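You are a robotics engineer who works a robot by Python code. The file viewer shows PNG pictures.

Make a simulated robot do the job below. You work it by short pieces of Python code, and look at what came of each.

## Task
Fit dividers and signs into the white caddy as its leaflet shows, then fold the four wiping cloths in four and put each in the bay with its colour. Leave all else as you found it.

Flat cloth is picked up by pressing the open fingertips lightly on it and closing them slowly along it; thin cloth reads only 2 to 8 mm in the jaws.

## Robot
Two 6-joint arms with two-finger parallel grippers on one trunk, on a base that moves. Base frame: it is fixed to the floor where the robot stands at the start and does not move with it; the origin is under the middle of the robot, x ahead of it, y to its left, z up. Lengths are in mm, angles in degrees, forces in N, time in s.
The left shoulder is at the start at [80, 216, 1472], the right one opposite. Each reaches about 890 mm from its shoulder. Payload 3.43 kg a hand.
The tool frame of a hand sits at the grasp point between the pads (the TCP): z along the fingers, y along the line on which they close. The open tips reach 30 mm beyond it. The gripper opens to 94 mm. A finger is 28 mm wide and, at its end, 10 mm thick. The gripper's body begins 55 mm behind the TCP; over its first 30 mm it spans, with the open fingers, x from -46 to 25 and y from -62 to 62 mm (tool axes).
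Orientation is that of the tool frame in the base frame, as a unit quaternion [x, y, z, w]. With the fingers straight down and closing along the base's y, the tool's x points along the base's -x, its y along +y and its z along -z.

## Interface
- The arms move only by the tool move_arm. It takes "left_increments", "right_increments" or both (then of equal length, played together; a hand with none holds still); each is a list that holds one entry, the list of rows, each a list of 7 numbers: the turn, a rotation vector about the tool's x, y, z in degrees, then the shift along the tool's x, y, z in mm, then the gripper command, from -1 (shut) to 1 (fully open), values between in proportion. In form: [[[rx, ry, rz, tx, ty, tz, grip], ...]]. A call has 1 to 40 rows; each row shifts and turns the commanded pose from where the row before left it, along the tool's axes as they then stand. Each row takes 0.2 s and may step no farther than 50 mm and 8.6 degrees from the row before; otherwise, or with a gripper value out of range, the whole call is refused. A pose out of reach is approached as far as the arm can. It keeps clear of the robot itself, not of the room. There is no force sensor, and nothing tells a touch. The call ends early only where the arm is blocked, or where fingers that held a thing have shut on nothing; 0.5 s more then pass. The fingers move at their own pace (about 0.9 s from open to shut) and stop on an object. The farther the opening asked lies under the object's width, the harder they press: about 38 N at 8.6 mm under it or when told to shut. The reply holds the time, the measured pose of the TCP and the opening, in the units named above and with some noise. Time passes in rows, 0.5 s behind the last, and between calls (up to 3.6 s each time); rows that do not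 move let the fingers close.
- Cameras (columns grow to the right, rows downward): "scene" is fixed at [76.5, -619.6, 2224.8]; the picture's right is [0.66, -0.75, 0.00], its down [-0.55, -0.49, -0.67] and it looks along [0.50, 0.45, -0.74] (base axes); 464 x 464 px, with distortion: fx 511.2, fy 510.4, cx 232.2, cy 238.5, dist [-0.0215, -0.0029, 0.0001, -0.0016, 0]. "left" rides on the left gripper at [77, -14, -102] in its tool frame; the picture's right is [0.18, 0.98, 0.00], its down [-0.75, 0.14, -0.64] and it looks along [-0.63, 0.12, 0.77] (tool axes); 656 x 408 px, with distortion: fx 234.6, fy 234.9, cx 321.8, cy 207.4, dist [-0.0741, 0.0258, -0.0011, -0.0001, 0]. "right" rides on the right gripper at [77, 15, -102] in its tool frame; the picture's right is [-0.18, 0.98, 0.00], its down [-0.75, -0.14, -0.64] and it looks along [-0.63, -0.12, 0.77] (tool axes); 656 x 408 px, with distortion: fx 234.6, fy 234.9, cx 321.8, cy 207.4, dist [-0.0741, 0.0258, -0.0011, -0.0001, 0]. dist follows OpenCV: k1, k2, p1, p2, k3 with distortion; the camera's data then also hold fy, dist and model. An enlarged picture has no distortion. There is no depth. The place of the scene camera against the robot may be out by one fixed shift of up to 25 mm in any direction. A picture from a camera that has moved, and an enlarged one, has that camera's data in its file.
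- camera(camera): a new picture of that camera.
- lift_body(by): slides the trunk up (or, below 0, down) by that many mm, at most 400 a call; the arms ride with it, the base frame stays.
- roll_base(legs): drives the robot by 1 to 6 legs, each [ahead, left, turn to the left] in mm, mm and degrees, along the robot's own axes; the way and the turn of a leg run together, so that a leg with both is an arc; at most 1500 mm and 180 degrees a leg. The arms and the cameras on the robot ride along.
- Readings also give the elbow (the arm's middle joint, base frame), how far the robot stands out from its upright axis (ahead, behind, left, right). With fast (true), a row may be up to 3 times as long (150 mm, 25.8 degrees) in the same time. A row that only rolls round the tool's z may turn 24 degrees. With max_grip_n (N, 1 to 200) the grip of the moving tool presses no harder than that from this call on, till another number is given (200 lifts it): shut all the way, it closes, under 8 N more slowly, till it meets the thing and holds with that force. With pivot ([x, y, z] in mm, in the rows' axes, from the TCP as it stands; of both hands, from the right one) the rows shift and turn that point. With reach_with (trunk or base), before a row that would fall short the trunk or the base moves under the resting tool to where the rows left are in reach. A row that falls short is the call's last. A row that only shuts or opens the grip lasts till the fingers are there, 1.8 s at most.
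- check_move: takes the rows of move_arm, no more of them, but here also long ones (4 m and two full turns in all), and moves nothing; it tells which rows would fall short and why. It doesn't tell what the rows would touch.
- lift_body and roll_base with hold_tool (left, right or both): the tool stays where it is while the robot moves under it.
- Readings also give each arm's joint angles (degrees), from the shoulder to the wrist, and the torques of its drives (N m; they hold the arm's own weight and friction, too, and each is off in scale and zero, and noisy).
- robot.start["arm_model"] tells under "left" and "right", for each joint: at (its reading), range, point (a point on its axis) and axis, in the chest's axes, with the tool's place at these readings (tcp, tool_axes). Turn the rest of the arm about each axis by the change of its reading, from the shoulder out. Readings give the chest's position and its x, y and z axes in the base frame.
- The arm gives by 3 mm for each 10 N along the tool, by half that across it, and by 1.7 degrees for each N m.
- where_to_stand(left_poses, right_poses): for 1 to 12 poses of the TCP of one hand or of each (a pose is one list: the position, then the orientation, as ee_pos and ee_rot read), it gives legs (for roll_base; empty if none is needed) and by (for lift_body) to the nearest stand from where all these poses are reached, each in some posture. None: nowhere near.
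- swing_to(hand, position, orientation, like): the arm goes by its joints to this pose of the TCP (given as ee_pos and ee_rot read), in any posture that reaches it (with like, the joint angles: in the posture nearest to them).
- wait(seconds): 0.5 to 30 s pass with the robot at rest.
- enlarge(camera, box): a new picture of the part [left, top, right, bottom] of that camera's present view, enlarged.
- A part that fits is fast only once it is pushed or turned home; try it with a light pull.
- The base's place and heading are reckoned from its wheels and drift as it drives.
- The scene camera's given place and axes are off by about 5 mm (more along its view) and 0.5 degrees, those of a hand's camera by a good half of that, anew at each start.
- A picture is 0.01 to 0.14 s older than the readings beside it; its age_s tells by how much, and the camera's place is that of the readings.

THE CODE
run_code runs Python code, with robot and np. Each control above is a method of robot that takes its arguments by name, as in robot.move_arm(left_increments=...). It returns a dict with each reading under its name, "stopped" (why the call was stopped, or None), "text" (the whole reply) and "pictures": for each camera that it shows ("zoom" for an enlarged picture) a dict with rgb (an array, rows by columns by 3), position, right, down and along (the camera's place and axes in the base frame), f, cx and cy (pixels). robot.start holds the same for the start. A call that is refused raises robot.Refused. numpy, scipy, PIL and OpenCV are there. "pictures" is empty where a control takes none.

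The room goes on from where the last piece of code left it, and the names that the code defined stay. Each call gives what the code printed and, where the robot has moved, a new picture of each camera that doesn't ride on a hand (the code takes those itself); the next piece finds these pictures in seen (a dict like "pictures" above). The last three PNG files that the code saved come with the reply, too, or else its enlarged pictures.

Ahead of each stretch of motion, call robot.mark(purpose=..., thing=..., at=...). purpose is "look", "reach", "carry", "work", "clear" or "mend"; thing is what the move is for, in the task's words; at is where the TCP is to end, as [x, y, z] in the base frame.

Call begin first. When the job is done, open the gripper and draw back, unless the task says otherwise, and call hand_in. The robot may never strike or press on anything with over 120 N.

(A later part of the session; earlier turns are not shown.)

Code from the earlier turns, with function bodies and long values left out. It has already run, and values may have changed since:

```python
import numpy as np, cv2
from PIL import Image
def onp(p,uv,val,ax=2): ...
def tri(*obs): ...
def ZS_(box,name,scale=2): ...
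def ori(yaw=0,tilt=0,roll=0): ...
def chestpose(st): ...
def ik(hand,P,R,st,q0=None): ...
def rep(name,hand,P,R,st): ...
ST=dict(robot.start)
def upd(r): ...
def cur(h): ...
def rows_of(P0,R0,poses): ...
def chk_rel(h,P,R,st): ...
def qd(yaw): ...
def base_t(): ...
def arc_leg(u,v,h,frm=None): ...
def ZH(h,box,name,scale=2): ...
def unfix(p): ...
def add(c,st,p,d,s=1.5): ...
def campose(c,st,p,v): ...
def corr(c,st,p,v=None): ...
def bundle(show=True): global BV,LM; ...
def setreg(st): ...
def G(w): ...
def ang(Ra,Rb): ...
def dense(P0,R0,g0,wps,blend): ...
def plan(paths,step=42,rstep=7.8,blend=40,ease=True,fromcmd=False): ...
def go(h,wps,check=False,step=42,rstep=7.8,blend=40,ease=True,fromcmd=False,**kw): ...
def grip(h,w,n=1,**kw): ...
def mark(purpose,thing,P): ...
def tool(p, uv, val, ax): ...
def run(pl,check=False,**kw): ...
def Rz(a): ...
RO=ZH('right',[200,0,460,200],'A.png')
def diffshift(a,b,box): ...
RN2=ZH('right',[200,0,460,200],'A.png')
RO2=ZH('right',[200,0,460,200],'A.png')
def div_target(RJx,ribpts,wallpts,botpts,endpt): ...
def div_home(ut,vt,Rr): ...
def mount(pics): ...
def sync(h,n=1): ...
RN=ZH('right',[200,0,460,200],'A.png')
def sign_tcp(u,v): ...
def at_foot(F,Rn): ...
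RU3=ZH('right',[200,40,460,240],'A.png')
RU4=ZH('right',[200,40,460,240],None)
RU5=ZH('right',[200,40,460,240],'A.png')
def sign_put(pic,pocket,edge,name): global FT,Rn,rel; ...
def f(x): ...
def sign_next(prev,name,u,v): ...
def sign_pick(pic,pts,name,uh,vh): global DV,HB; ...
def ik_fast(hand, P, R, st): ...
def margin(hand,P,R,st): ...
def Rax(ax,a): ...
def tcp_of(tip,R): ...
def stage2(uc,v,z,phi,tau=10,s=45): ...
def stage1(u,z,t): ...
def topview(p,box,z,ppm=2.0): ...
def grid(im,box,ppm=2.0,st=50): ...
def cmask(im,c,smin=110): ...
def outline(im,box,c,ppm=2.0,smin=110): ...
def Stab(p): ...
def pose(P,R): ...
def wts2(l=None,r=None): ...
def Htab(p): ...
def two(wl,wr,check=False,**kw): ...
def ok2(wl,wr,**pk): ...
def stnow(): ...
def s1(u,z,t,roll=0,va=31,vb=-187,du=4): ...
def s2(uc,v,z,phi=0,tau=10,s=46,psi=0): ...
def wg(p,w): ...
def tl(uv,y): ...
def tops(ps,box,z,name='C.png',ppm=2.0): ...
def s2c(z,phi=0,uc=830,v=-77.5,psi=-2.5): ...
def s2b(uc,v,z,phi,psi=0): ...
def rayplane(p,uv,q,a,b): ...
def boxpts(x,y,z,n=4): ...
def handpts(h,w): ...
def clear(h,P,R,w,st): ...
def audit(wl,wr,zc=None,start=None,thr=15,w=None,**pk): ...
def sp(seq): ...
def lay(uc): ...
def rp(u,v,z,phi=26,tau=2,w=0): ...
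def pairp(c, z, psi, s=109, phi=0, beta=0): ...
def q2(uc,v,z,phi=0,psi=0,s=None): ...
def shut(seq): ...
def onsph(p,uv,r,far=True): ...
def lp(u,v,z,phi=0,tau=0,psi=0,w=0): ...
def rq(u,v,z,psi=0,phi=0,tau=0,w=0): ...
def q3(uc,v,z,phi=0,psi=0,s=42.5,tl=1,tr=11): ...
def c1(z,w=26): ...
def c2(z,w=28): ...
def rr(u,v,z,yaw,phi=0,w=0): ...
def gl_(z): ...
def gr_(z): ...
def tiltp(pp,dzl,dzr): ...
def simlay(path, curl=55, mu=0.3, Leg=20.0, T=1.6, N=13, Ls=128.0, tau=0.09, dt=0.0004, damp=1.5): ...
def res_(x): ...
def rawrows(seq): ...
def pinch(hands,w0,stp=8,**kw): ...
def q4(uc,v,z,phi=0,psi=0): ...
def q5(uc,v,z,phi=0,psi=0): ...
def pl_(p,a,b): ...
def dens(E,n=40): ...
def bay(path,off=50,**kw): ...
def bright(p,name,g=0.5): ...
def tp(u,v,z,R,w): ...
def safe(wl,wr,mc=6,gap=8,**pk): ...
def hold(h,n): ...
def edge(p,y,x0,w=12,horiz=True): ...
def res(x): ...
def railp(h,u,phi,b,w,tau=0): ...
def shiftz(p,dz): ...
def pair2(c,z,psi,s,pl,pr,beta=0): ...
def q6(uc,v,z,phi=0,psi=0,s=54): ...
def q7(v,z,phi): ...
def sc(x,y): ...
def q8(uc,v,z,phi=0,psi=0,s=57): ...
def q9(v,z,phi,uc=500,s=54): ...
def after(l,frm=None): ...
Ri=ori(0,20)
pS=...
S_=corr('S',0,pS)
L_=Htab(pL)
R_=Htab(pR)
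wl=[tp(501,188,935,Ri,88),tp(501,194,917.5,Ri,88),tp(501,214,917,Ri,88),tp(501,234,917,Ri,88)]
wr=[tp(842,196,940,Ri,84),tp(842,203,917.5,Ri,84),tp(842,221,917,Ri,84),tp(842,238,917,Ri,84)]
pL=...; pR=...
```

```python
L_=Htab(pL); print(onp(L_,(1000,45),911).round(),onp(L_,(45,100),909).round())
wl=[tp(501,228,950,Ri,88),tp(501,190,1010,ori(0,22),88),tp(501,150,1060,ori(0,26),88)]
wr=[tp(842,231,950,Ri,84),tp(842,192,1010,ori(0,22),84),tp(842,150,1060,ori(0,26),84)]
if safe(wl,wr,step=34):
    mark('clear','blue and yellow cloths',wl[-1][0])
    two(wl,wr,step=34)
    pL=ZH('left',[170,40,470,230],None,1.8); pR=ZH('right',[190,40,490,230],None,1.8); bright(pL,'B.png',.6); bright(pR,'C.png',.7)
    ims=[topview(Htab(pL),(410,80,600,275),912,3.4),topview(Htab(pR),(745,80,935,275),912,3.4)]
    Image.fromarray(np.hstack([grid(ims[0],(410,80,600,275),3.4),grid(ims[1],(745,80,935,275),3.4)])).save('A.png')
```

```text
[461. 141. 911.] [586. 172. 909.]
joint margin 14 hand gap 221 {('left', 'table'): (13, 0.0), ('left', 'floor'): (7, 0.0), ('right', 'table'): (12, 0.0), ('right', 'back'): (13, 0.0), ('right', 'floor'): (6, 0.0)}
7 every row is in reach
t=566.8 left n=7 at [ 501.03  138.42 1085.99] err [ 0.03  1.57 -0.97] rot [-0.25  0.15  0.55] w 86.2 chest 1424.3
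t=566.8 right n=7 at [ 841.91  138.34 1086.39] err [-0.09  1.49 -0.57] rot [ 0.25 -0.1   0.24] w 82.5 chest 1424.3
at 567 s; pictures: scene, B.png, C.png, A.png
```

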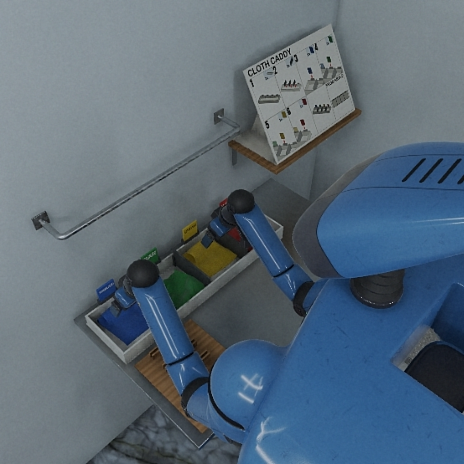

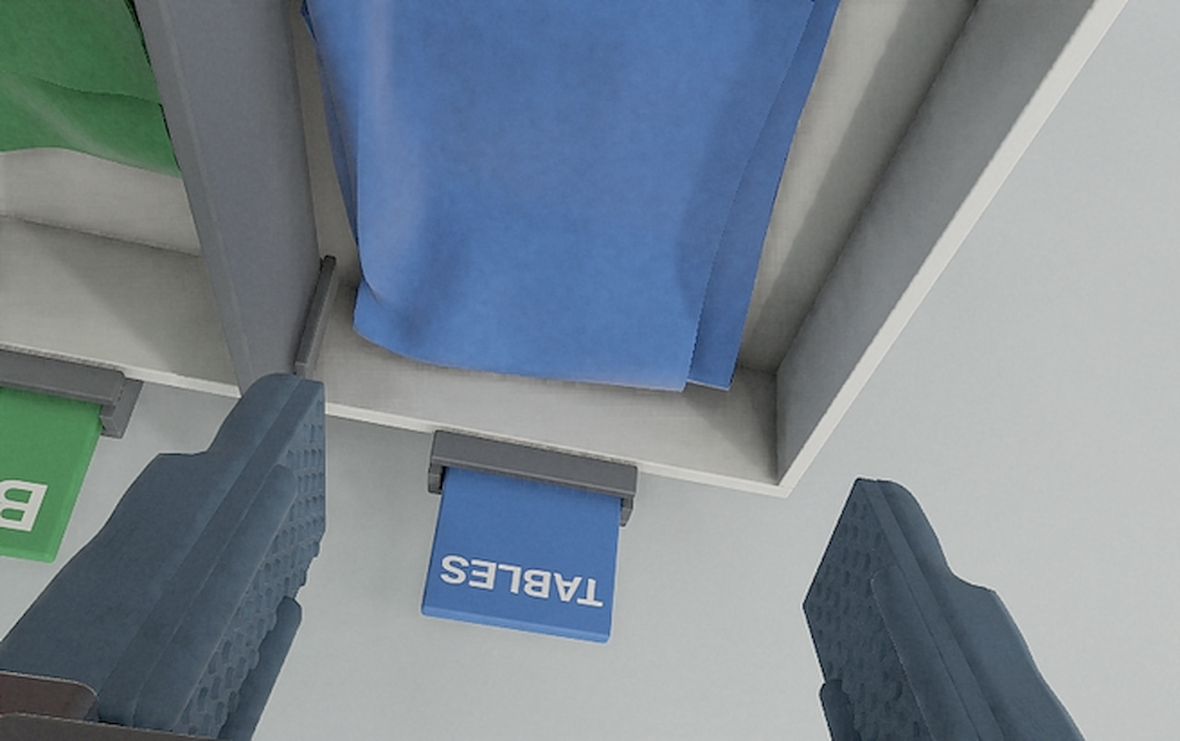

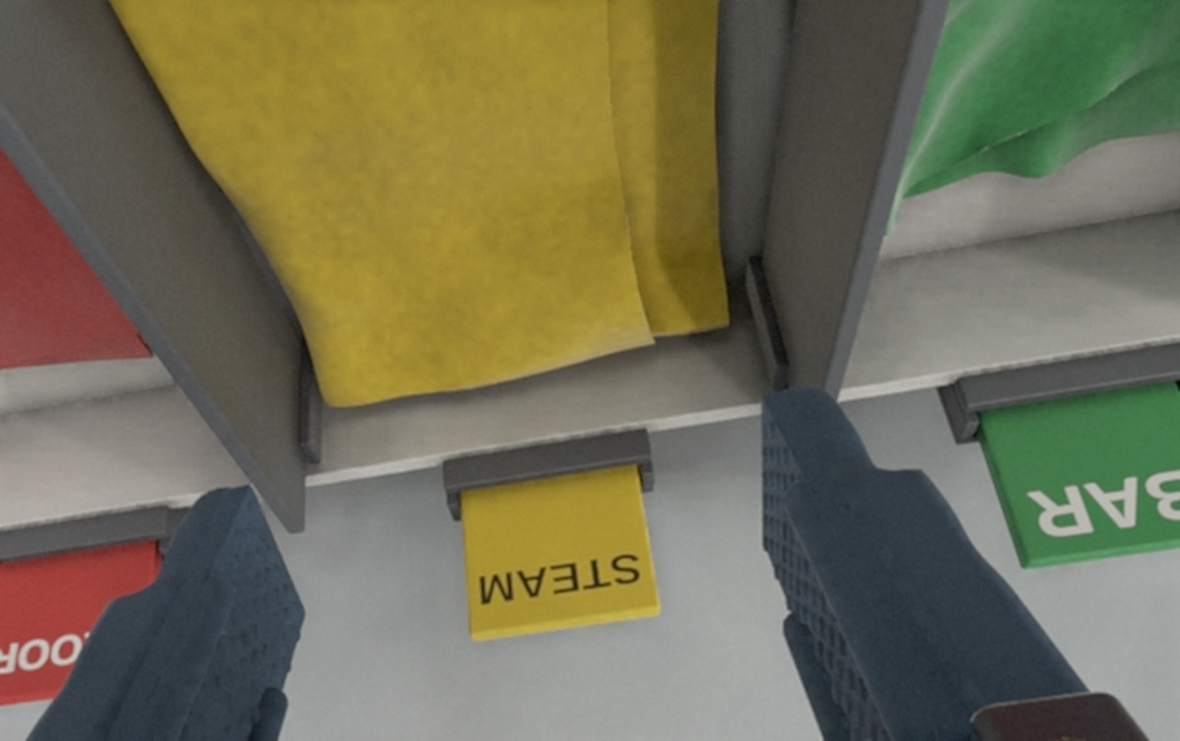

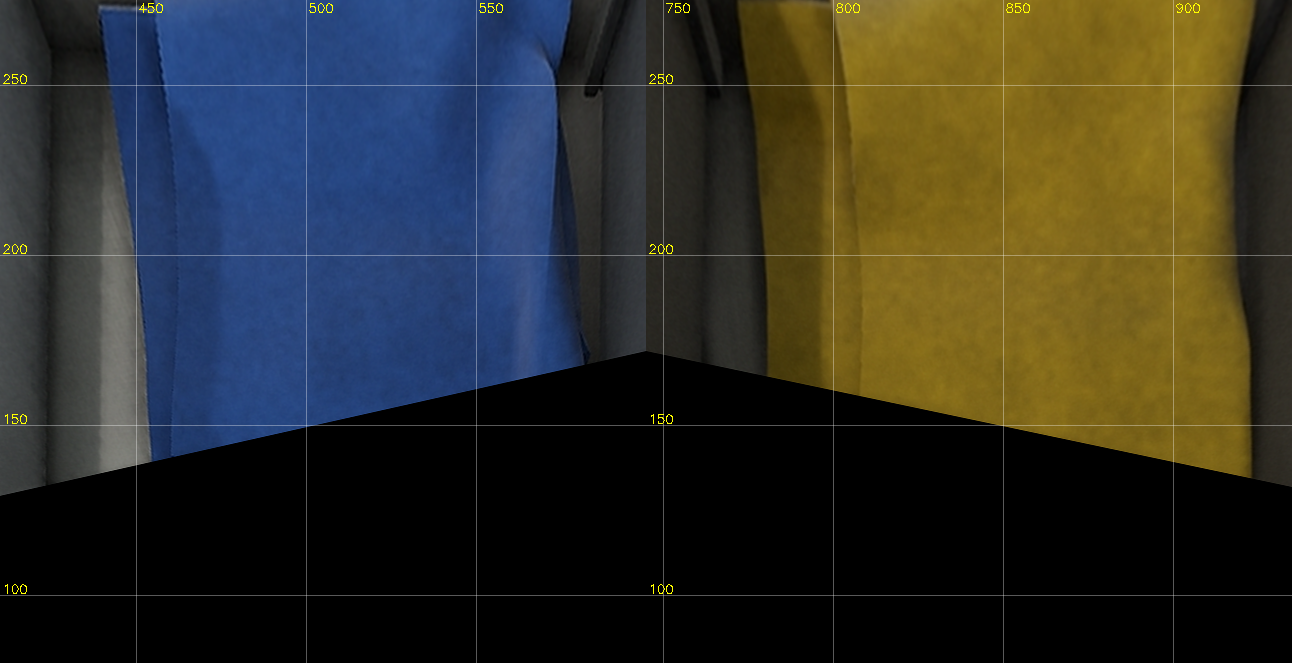

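```python
L_=Htab(pL); R_=Htab(pR)
print('blue on wall',[onp(L_,q,261,1).round() for q in((729,389),(684,391),(500,372),(357,330))])
print('yellow on wall',[onp(R_,q,262,1).round() for q in((728,325),(653,343),(470,390),(335,406))])
pL=ZH('left',[170,0,470,200],None,1.8); pR=ZH('right',[190,0,490,200],None,1.8); bright(pL,'B.png',.6); bright(pR,'C.png',.7)
pS=ZS_([80,215,250,365],'A.png',2); bright(pS,'A.png',.65)
```

```text
blue on wall [array([442., 261., 923.]), array([459., 261., 928.]), array([524., 261., 934.]), array([573., 261., 928.])]
yellow on wall [array([775., 262., 924.]), array([801., 262., 926.]), array([865., 262., 933.]), array([915., 262., 929.])]
at 567 s; pictures: B.png, C.png, A.png
```

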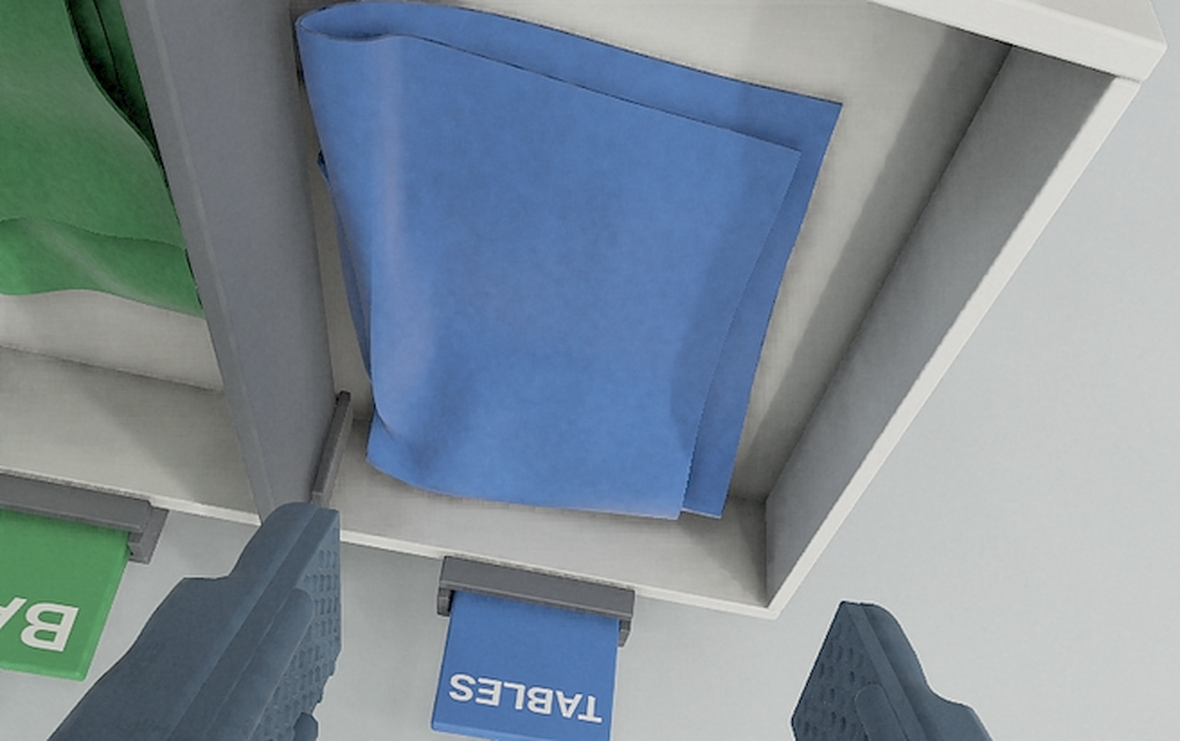

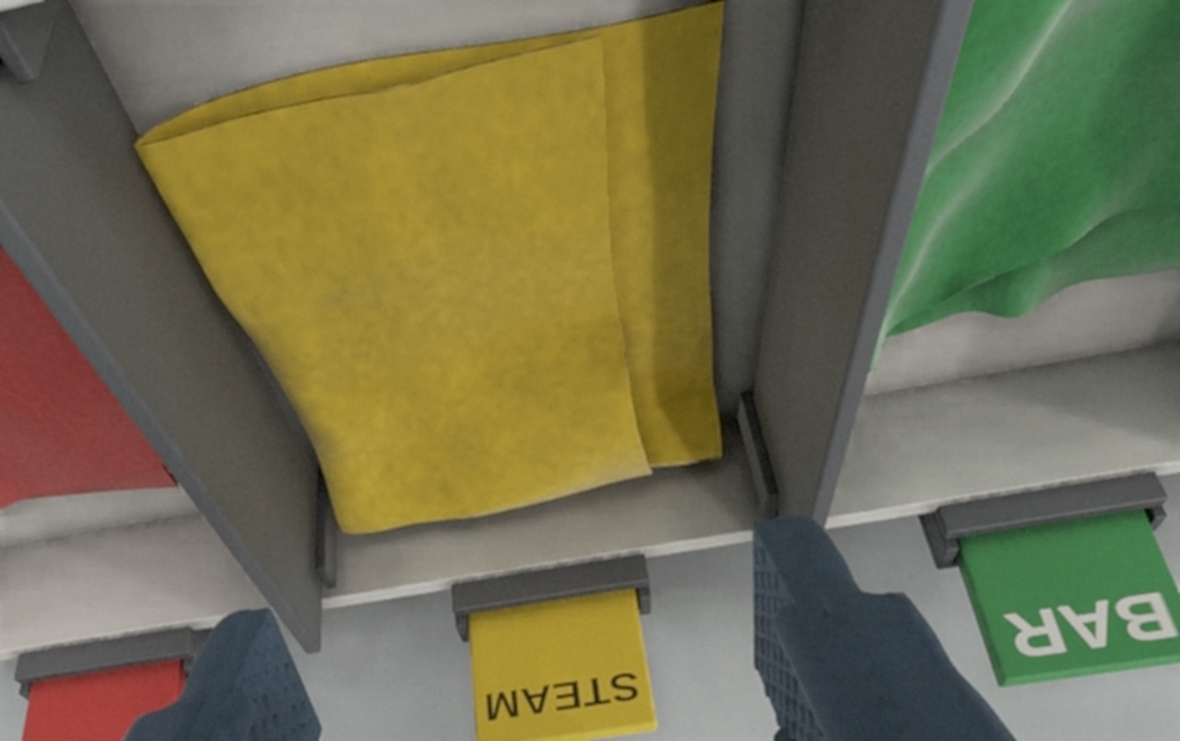

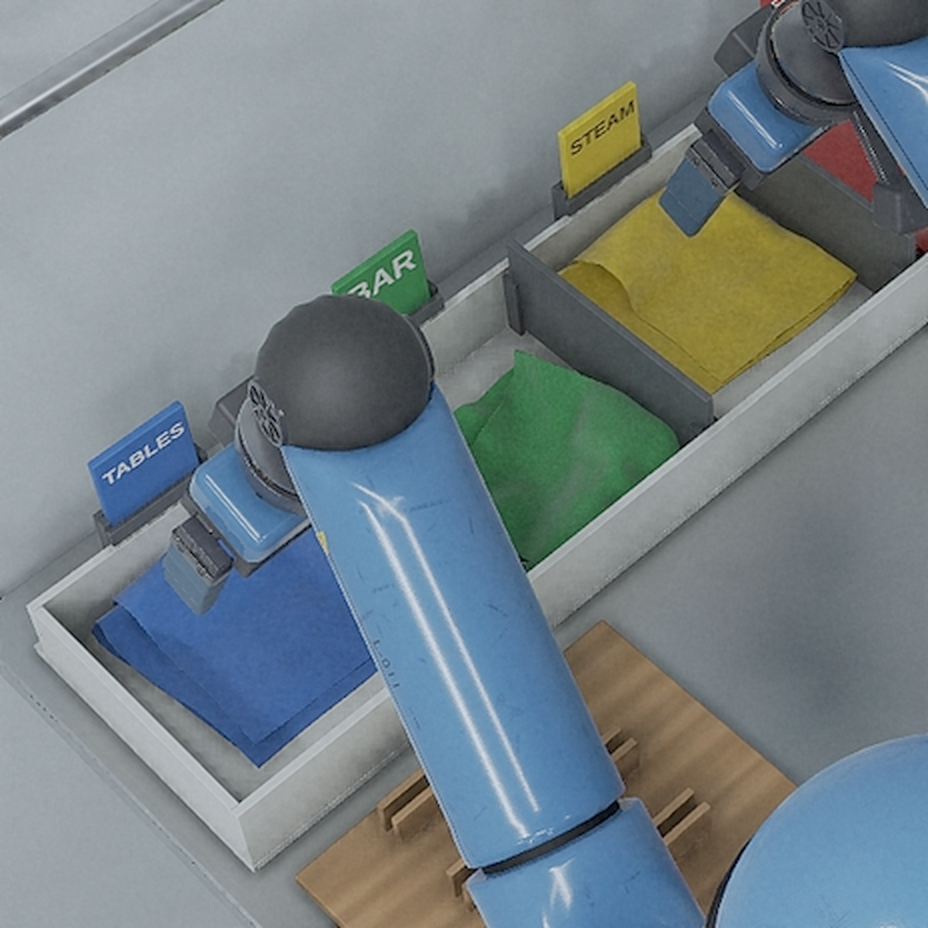

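```python
SKIP=()
wl=[tp(490,80,1110,ori(-15,36),94),tp(470,10,1135,ori(-30,44),94)]
wr=[tp(870,85,1105,ori(8,34),94),tp(900,20,1125,ori(15,42),94)]
if safe(wl,wr,mc=20):
    mark('clear','cloths',wl[-1][0])
    two(wl,wr)
    pL=ZH('left',[60,0,560,260],None,2); pR=ZH('right',[120,0,600,260],None,2); bright(pL,'B.png',.7); bright(pR,'C.png',.7)
    pS=ZS_([75,170,295,390],'A.png',2); bright(pS,'A.png',.65)
```

```text
joint margin 6 hand gap 220 {}
6 every row is in reach
t=568.5 left n=6 at [ 459.47   -8.07 1156.69] err [-0.11 -0.02  0.11] rot [ 0.15 -0.32 -0.51] w 91.0 chest 1424.3
t=568.5 right n=6 at [ 905.47   -0.11 1147.09] err [ 0.28 -0.72 -0.2 ] rot [ 0.13 -0.19  0.11] w 93.6 chest 1424.3
at 568 s; pictures: scene, B.png, C.png, A.png
```

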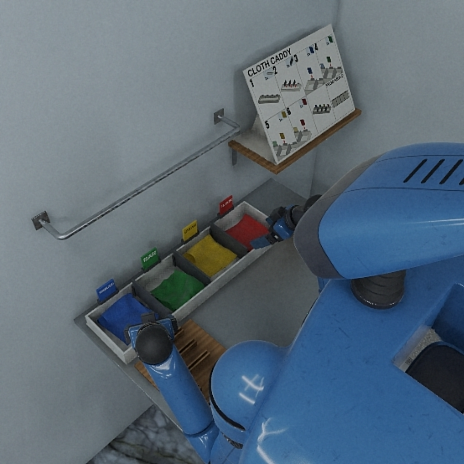

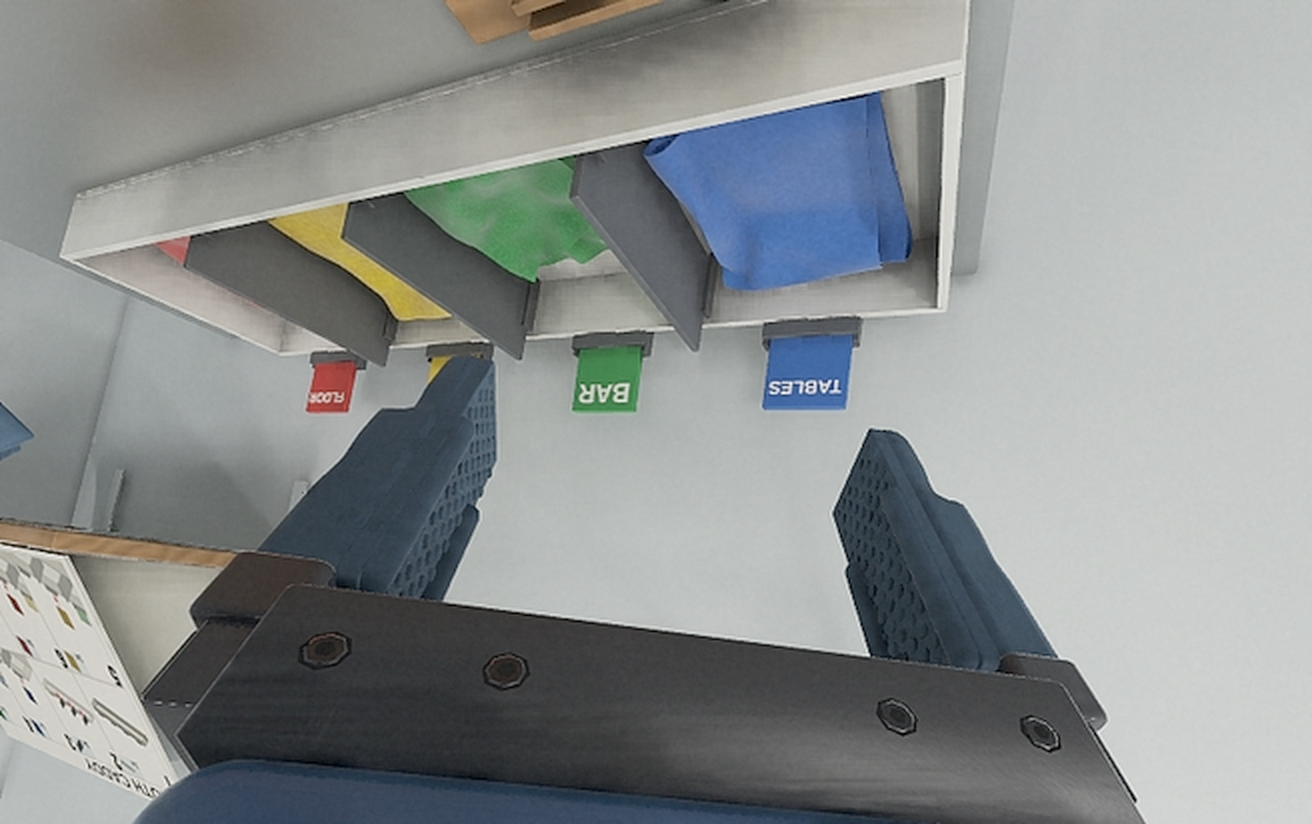

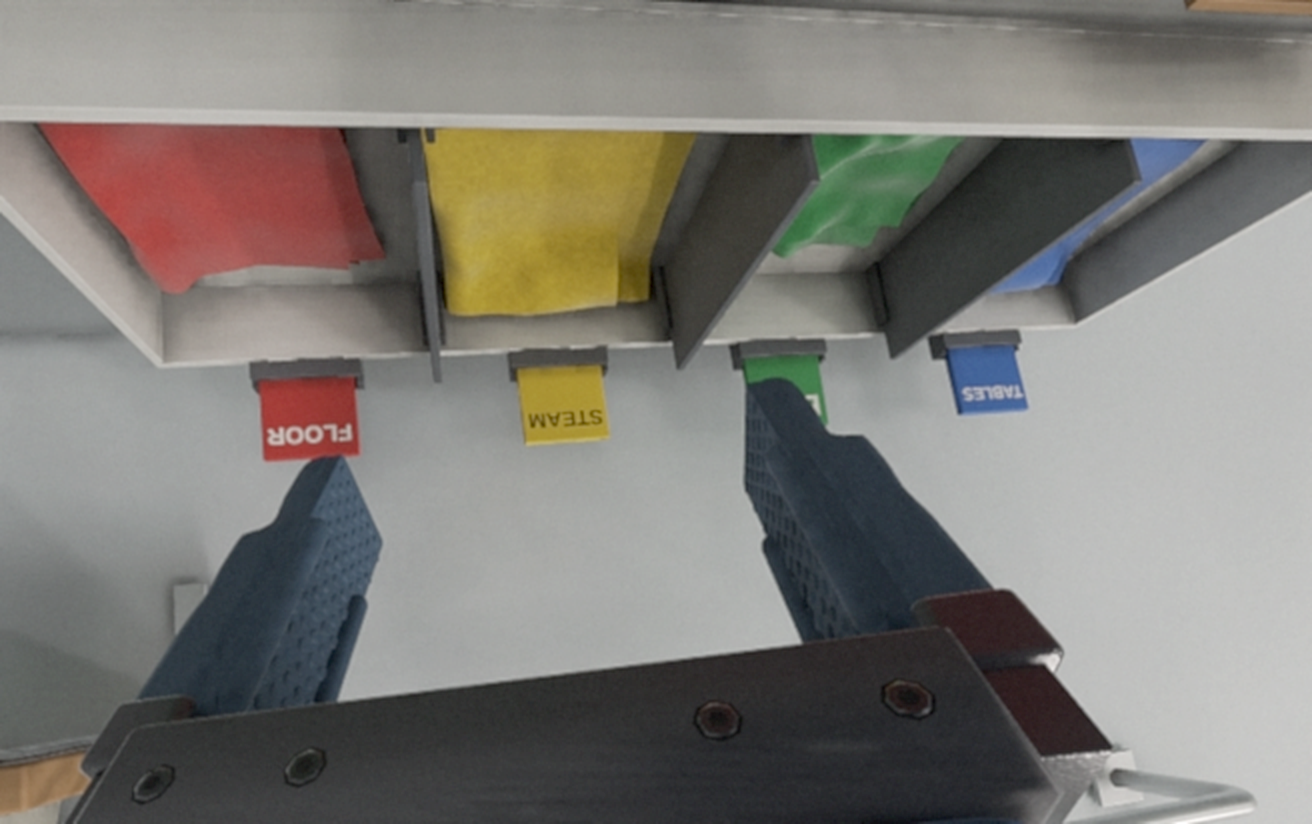

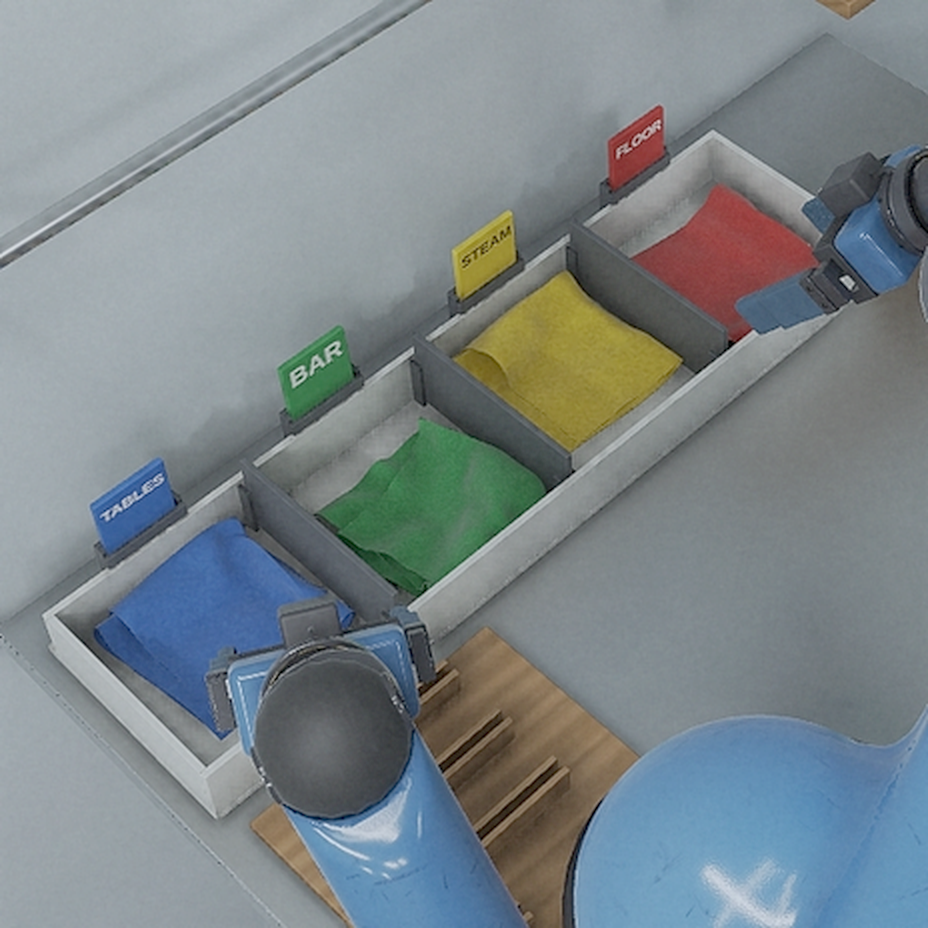

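```python
L_=Htab(pL); R_=Htab(pR); S_=corr('S',0,pS)
for n,a,b in(('blue L',(846,409),(1028,410)),('blue R',(763,409),(958,414)),('red L',(349,411),(360,455)),('red R',(306,412),(264,460)),('div1',(698,350),(893,358)),('div2',(521,359),(680,369)),('div3',(386,365),(438,382))):
    print(n,tri((L_,a),(R_,b)))
for n,a,b in(('green L',(637,412),(277,370)),('green R',(572,412),(342,326)),('blue L',(846,409),(90,503)),('blue R',(763,409),(160,458))): print(n,tri((L_,a),(S_,b)))
p=ZS_([235,20,365,170],'A.png',2)
s0=robot.start['pictures']['scene']['rgb']; s1=robot.camera(camera='scene')['pictures']['scene']['rgb']
Image.fromarray(np.hstack([s0,s1])).resize((1624,812),Image.LANCZOS).save('B.png')
p=ZS_([135,240,215,320],'C.png',2); bright(p,'C.png',.65)
print(ST['left_width'],ST['right_width'])
```

```text
blue L (array([ 475.9,  274.7, 1023.2]), [0.4, 0.4])
blue R (array([ 536.3,  275.6, 1022.1]), [0.3, 0.3])
red L (array([ 982.6,  272.4, 1021.1]), [1.1, 1.1])
red R (array([1040.7,  265.7, 1023.3]), [0.3, 0.3])
div1 (array([590.3, 264. , 978.8]), [0.5, 0.5])
div2 (array([758.3, 261.5, 979.3]), [0.6, 0.6])
div3 (array([927.1, 262. , 978. ]), [1.2, 1.2])
green L (array([ 645.2,  294.4, 1017.8]), [7.3, 7.3])
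green R (array([ 705.3,  290.4, 1020.3]), [9.6, 9.6])
blue L (array([ 476.6,  293.9, 1015. ]), [2.6, 2.6])
blue R (array([ 536.3,  291.1, 1015.8]), [4.9, 4.9])
91.0 93.6
at 568 s; pictures: A.png, B.png, C.png
```

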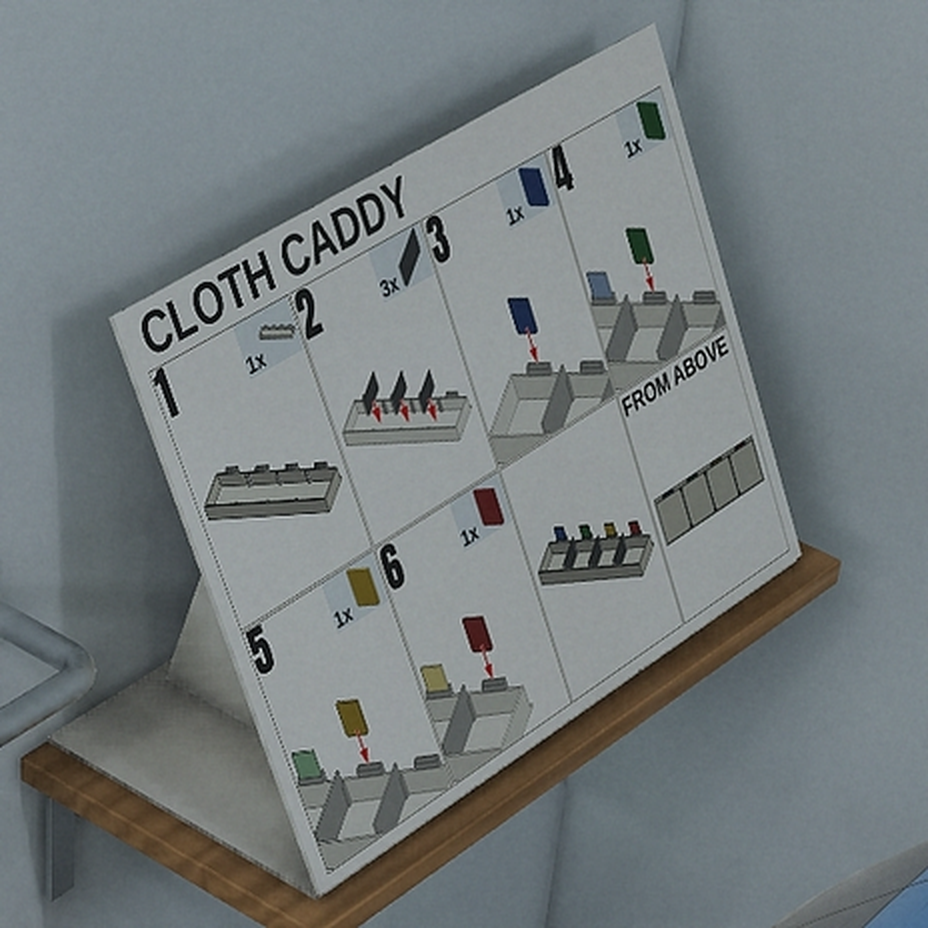

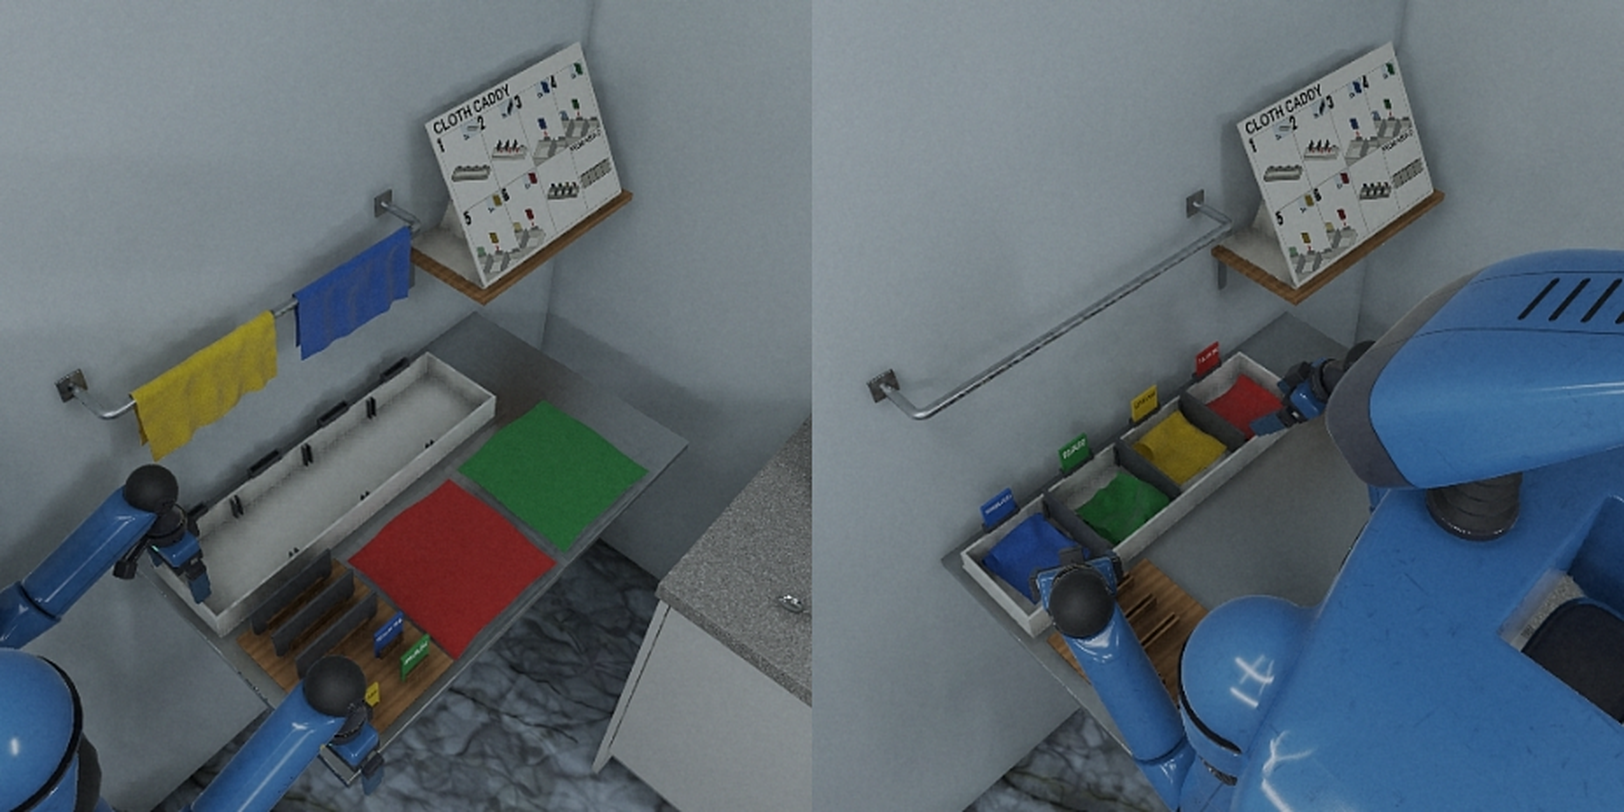

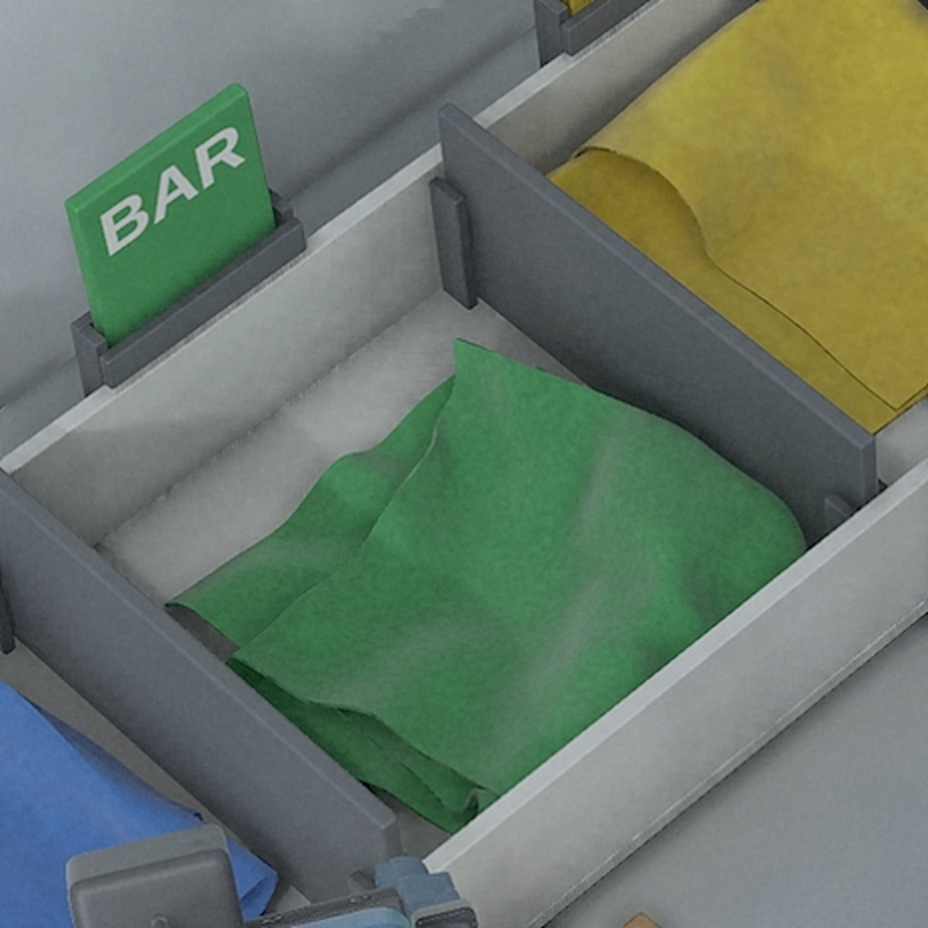

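```python
z1=ZH('left',[260,105,400,170],'A.png',2); z2=ZH('right',[200,110,360,180],'B.png',2)
ims=[]; SZ=[]
for c in((107,293),(150,262),(190,232),(226,207)):
    p=ZS_([c[0]-18,c[1]-18,c[0]+18,c[1]+18],'C.png',1); SZ.append(p); ims.append((255*(p['rgb']/255.)**.6).astype(np.uint8))
Image.fromarray(np.vstack([np.hstack(ims[:2]),np.hstack(ims[2:])])).save('C.png'); print(ims[0].shape)
```

```text
(464, 464, 3)
at 568 s; pictures: A.png, B.png, C.png
```

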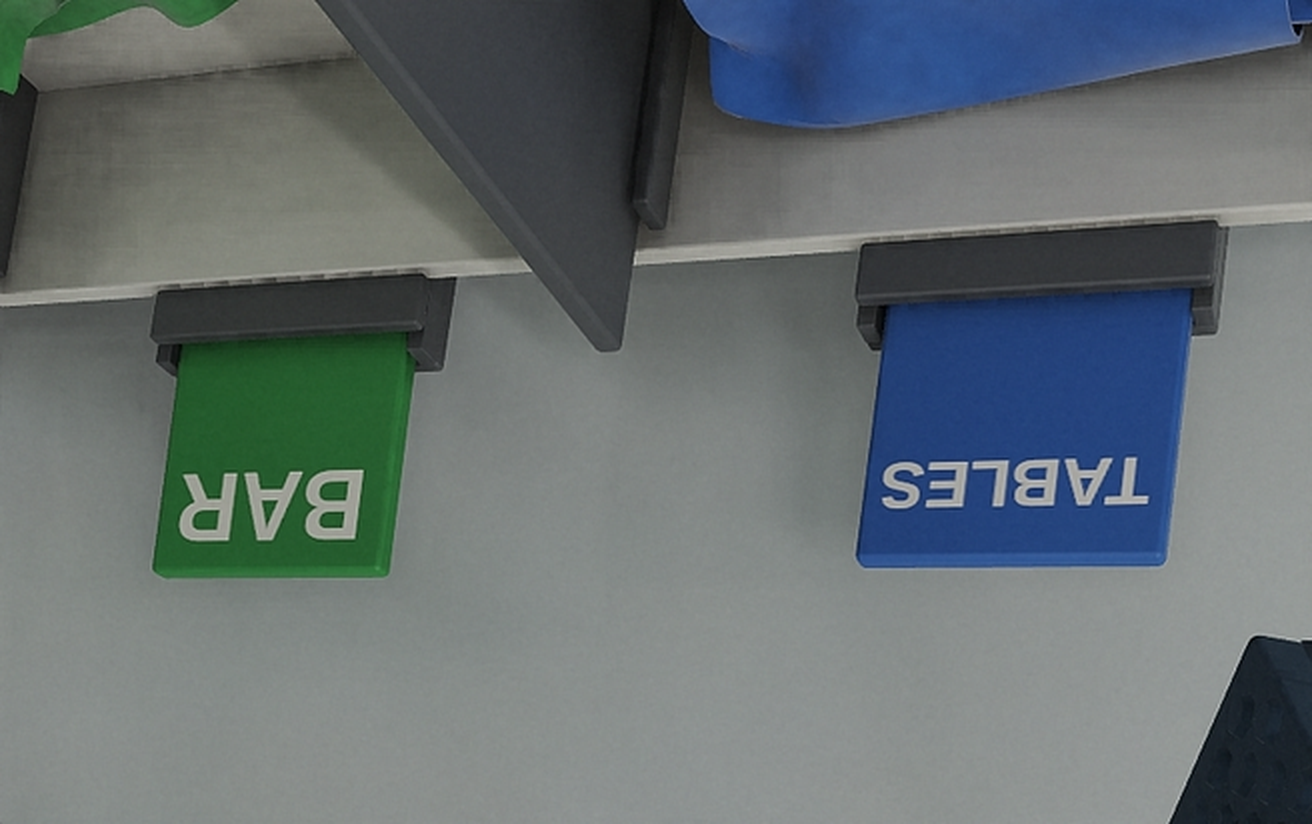

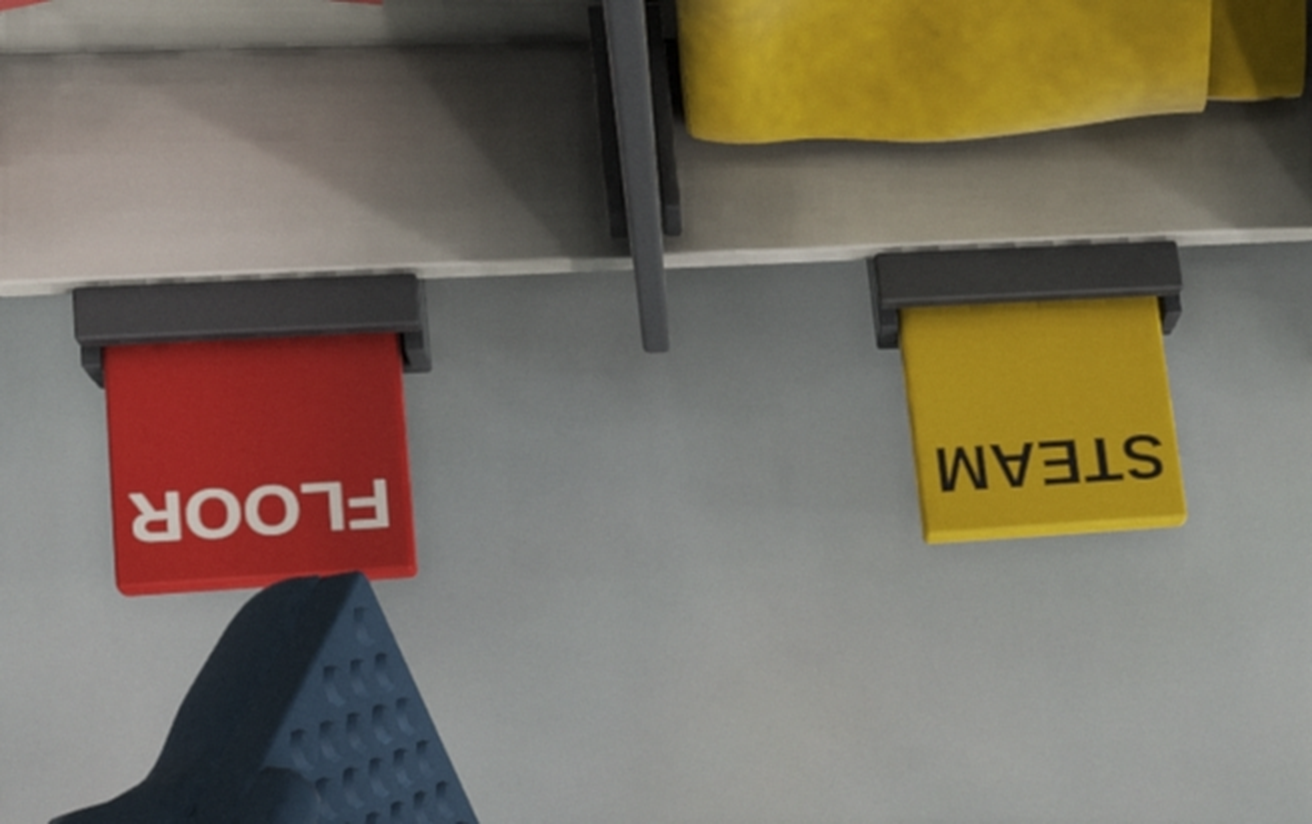

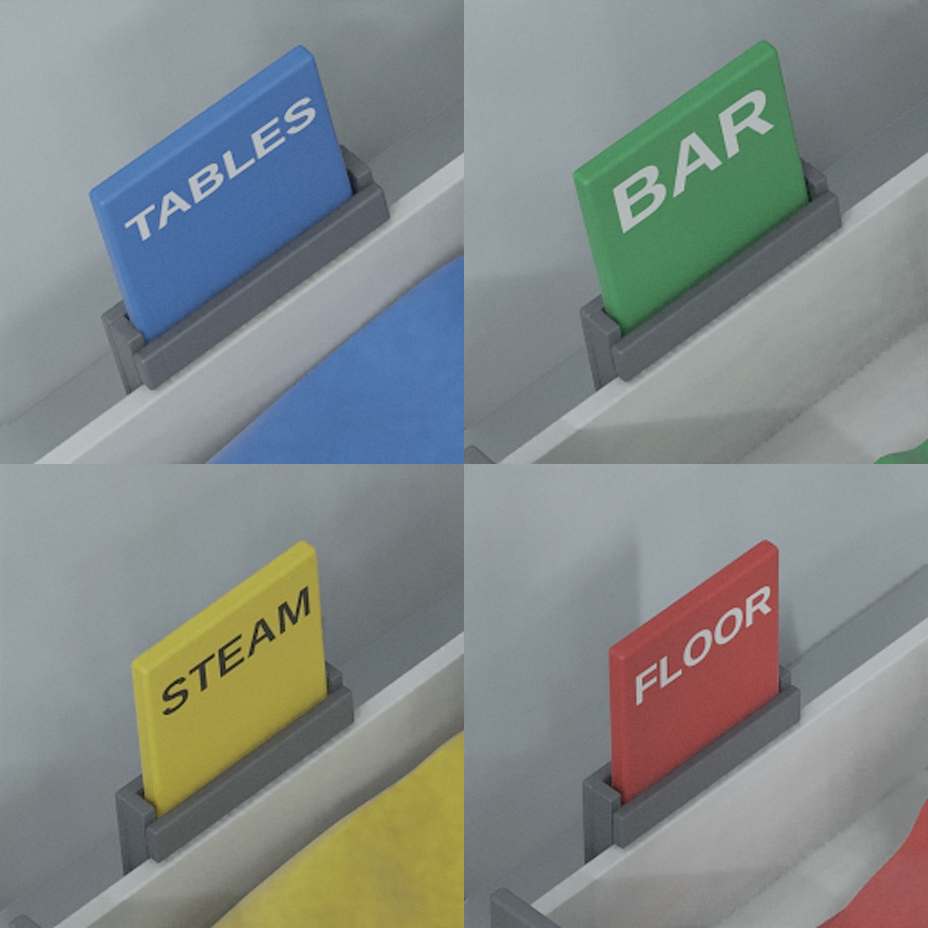

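```python
Z1=Htab(z1); Z2=Htab(z2); SS=[corr('S',0,p) for p in SZ]
for n,S,a,b,H,c,d,hs,hh in(('blue',SS[0],(90,192),(301,44),Z1,(1164,566),(862,568),(102,315),(1217,333)),('green',SS[1],(110,174),(301,39),Z1,(388,577),(160,578),(116,310),(443,370)),('yellow',SS[2],(132,195),(302,76),Z2,(1185,526),(929,545),(116,329),(1176,329)),('red',SS[3],(145,184),(300,76),Z2,(415,576),(124,597),(119,320),(431,370))):
    A1,e1=tri((S,a),(H,c)); A2,e2=tri((S,b),(H,d)); Hh,e3=tri((S,hs),(H,hh))
    print(n,'top over holder',(A1-Hh).round(1),(A2-Hh).round(1),e1,e2,e3)
```

```text
blue top over holder [ 3.9 -8.4 52.3] [64.  -7.5 52.2] [3.2, 3.2] [4.7, 4.7] [3.1, 3.1]
green top over holder [ 3.9 -4.1 51.6] [62.8 -5.7 53.3] [7.3, 7.3] [9.2, 9.2] [7.4, 7.4]
yellow top over holder [ 5.6 -5.8 52.3] [66.6 -0.1 49.2] [3.0, 3.0] [1.7, 1.7] [4.3, 4.3]
red top over holder [ 5.3 -7.7 54.8] [70.6 -2.1 51.2] [1.7, 1.7] [4.8, 4.8] [0.2, 0.2]
at 568 s; pictures: none, as the robot has not moved
```

```python
import linecache
for n in ['RN','RO','RN2','RO2','RU3','RU4','RU5']:
    p=globals()[n]; print(n,p.get('ee_pos'),p['rgb'].shape,round(p['f']))
print('press1->pull1 rib',diffshift(RN,RO,(470,60,560,150)),'plate',diffshift(RN,RO,(300,60,430,180)))
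print('press1->press2 rib',diffshift(RN,RN2,(470,60,560,150)),'plate',diffshift(RN,RN2,(300,60,430,180)))
print('press2->pull2 rib',diffshift(RN2,RO2,(450,60,560,150)),'plate',diffshift(RN2,RO2,(300,60,430,180)))
print('sign press->more holder',diffshift(RU3,RU4,(730,220,830,330)),'sign',diffshift(RU3,RU4,(440,500,800,640)))
print('sign press->pull holder',diffshift(RU4,RU5,(730,220,830,330)),'sign',diffshift(RU4,RU5,(440,500,800,640)))
Image.fromarray(np.hstack([RN2['rgb'],RO2['rgb']])).resize((1600,int(800*RN2['rgb'].shape[0]/RN2['rgb'].shape[1]))).save('A.png')
Image.fromarray(np.hstack([RU4['rgb'],RU5['rgb']])).resize((1600,int(800*RU4['rgb'].shape[0]/RU4['rgb'].shape[1]))).save('B.png')
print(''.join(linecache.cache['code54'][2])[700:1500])
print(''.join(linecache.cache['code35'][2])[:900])
```

```text
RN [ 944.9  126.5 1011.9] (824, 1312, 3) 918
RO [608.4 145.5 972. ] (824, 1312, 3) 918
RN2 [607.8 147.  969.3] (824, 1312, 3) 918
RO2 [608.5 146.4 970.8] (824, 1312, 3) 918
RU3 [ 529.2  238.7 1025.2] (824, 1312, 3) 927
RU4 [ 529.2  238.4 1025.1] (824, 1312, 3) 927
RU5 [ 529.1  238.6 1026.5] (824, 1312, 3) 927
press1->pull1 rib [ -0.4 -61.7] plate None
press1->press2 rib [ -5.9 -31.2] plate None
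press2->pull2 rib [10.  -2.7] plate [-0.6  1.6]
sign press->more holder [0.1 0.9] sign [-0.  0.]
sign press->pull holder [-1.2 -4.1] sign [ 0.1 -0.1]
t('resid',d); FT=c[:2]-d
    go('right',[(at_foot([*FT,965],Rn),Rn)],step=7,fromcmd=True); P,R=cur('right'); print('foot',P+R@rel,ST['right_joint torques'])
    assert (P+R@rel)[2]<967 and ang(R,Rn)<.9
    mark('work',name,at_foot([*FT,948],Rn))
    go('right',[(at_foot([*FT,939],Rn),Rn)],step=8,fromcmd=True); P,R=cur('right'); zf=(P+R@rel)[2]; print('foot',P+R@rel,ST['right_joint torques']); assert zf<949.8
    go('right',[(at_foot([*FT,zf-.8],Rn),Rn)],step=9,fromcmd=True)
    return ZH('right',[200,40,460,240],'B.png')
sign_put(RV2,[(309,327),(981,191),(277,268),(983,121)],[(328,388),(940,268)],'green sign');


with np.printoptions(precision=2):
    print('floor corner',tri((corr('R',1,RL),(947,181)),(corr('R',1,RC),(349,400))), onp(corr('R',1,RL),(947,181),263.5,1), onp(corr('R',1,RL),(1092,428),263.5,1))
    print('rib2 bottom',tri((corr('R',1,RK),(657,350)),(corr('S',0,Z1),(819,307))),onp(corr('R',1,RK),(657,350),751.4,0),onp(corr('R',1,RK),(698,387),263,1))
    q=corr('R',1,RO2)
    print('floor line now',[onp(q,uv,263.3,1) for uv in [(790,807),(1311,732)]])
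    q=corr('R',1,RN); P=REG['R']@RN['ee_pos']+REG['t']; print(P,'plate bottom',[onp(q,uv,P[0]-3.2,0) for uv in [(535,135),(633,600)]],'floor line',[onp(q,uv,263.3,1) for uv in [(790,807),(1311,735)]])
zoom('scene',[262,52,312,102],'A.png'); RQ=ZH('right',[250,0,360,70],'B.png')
at 568 s; pictures: A.png, B.png
```

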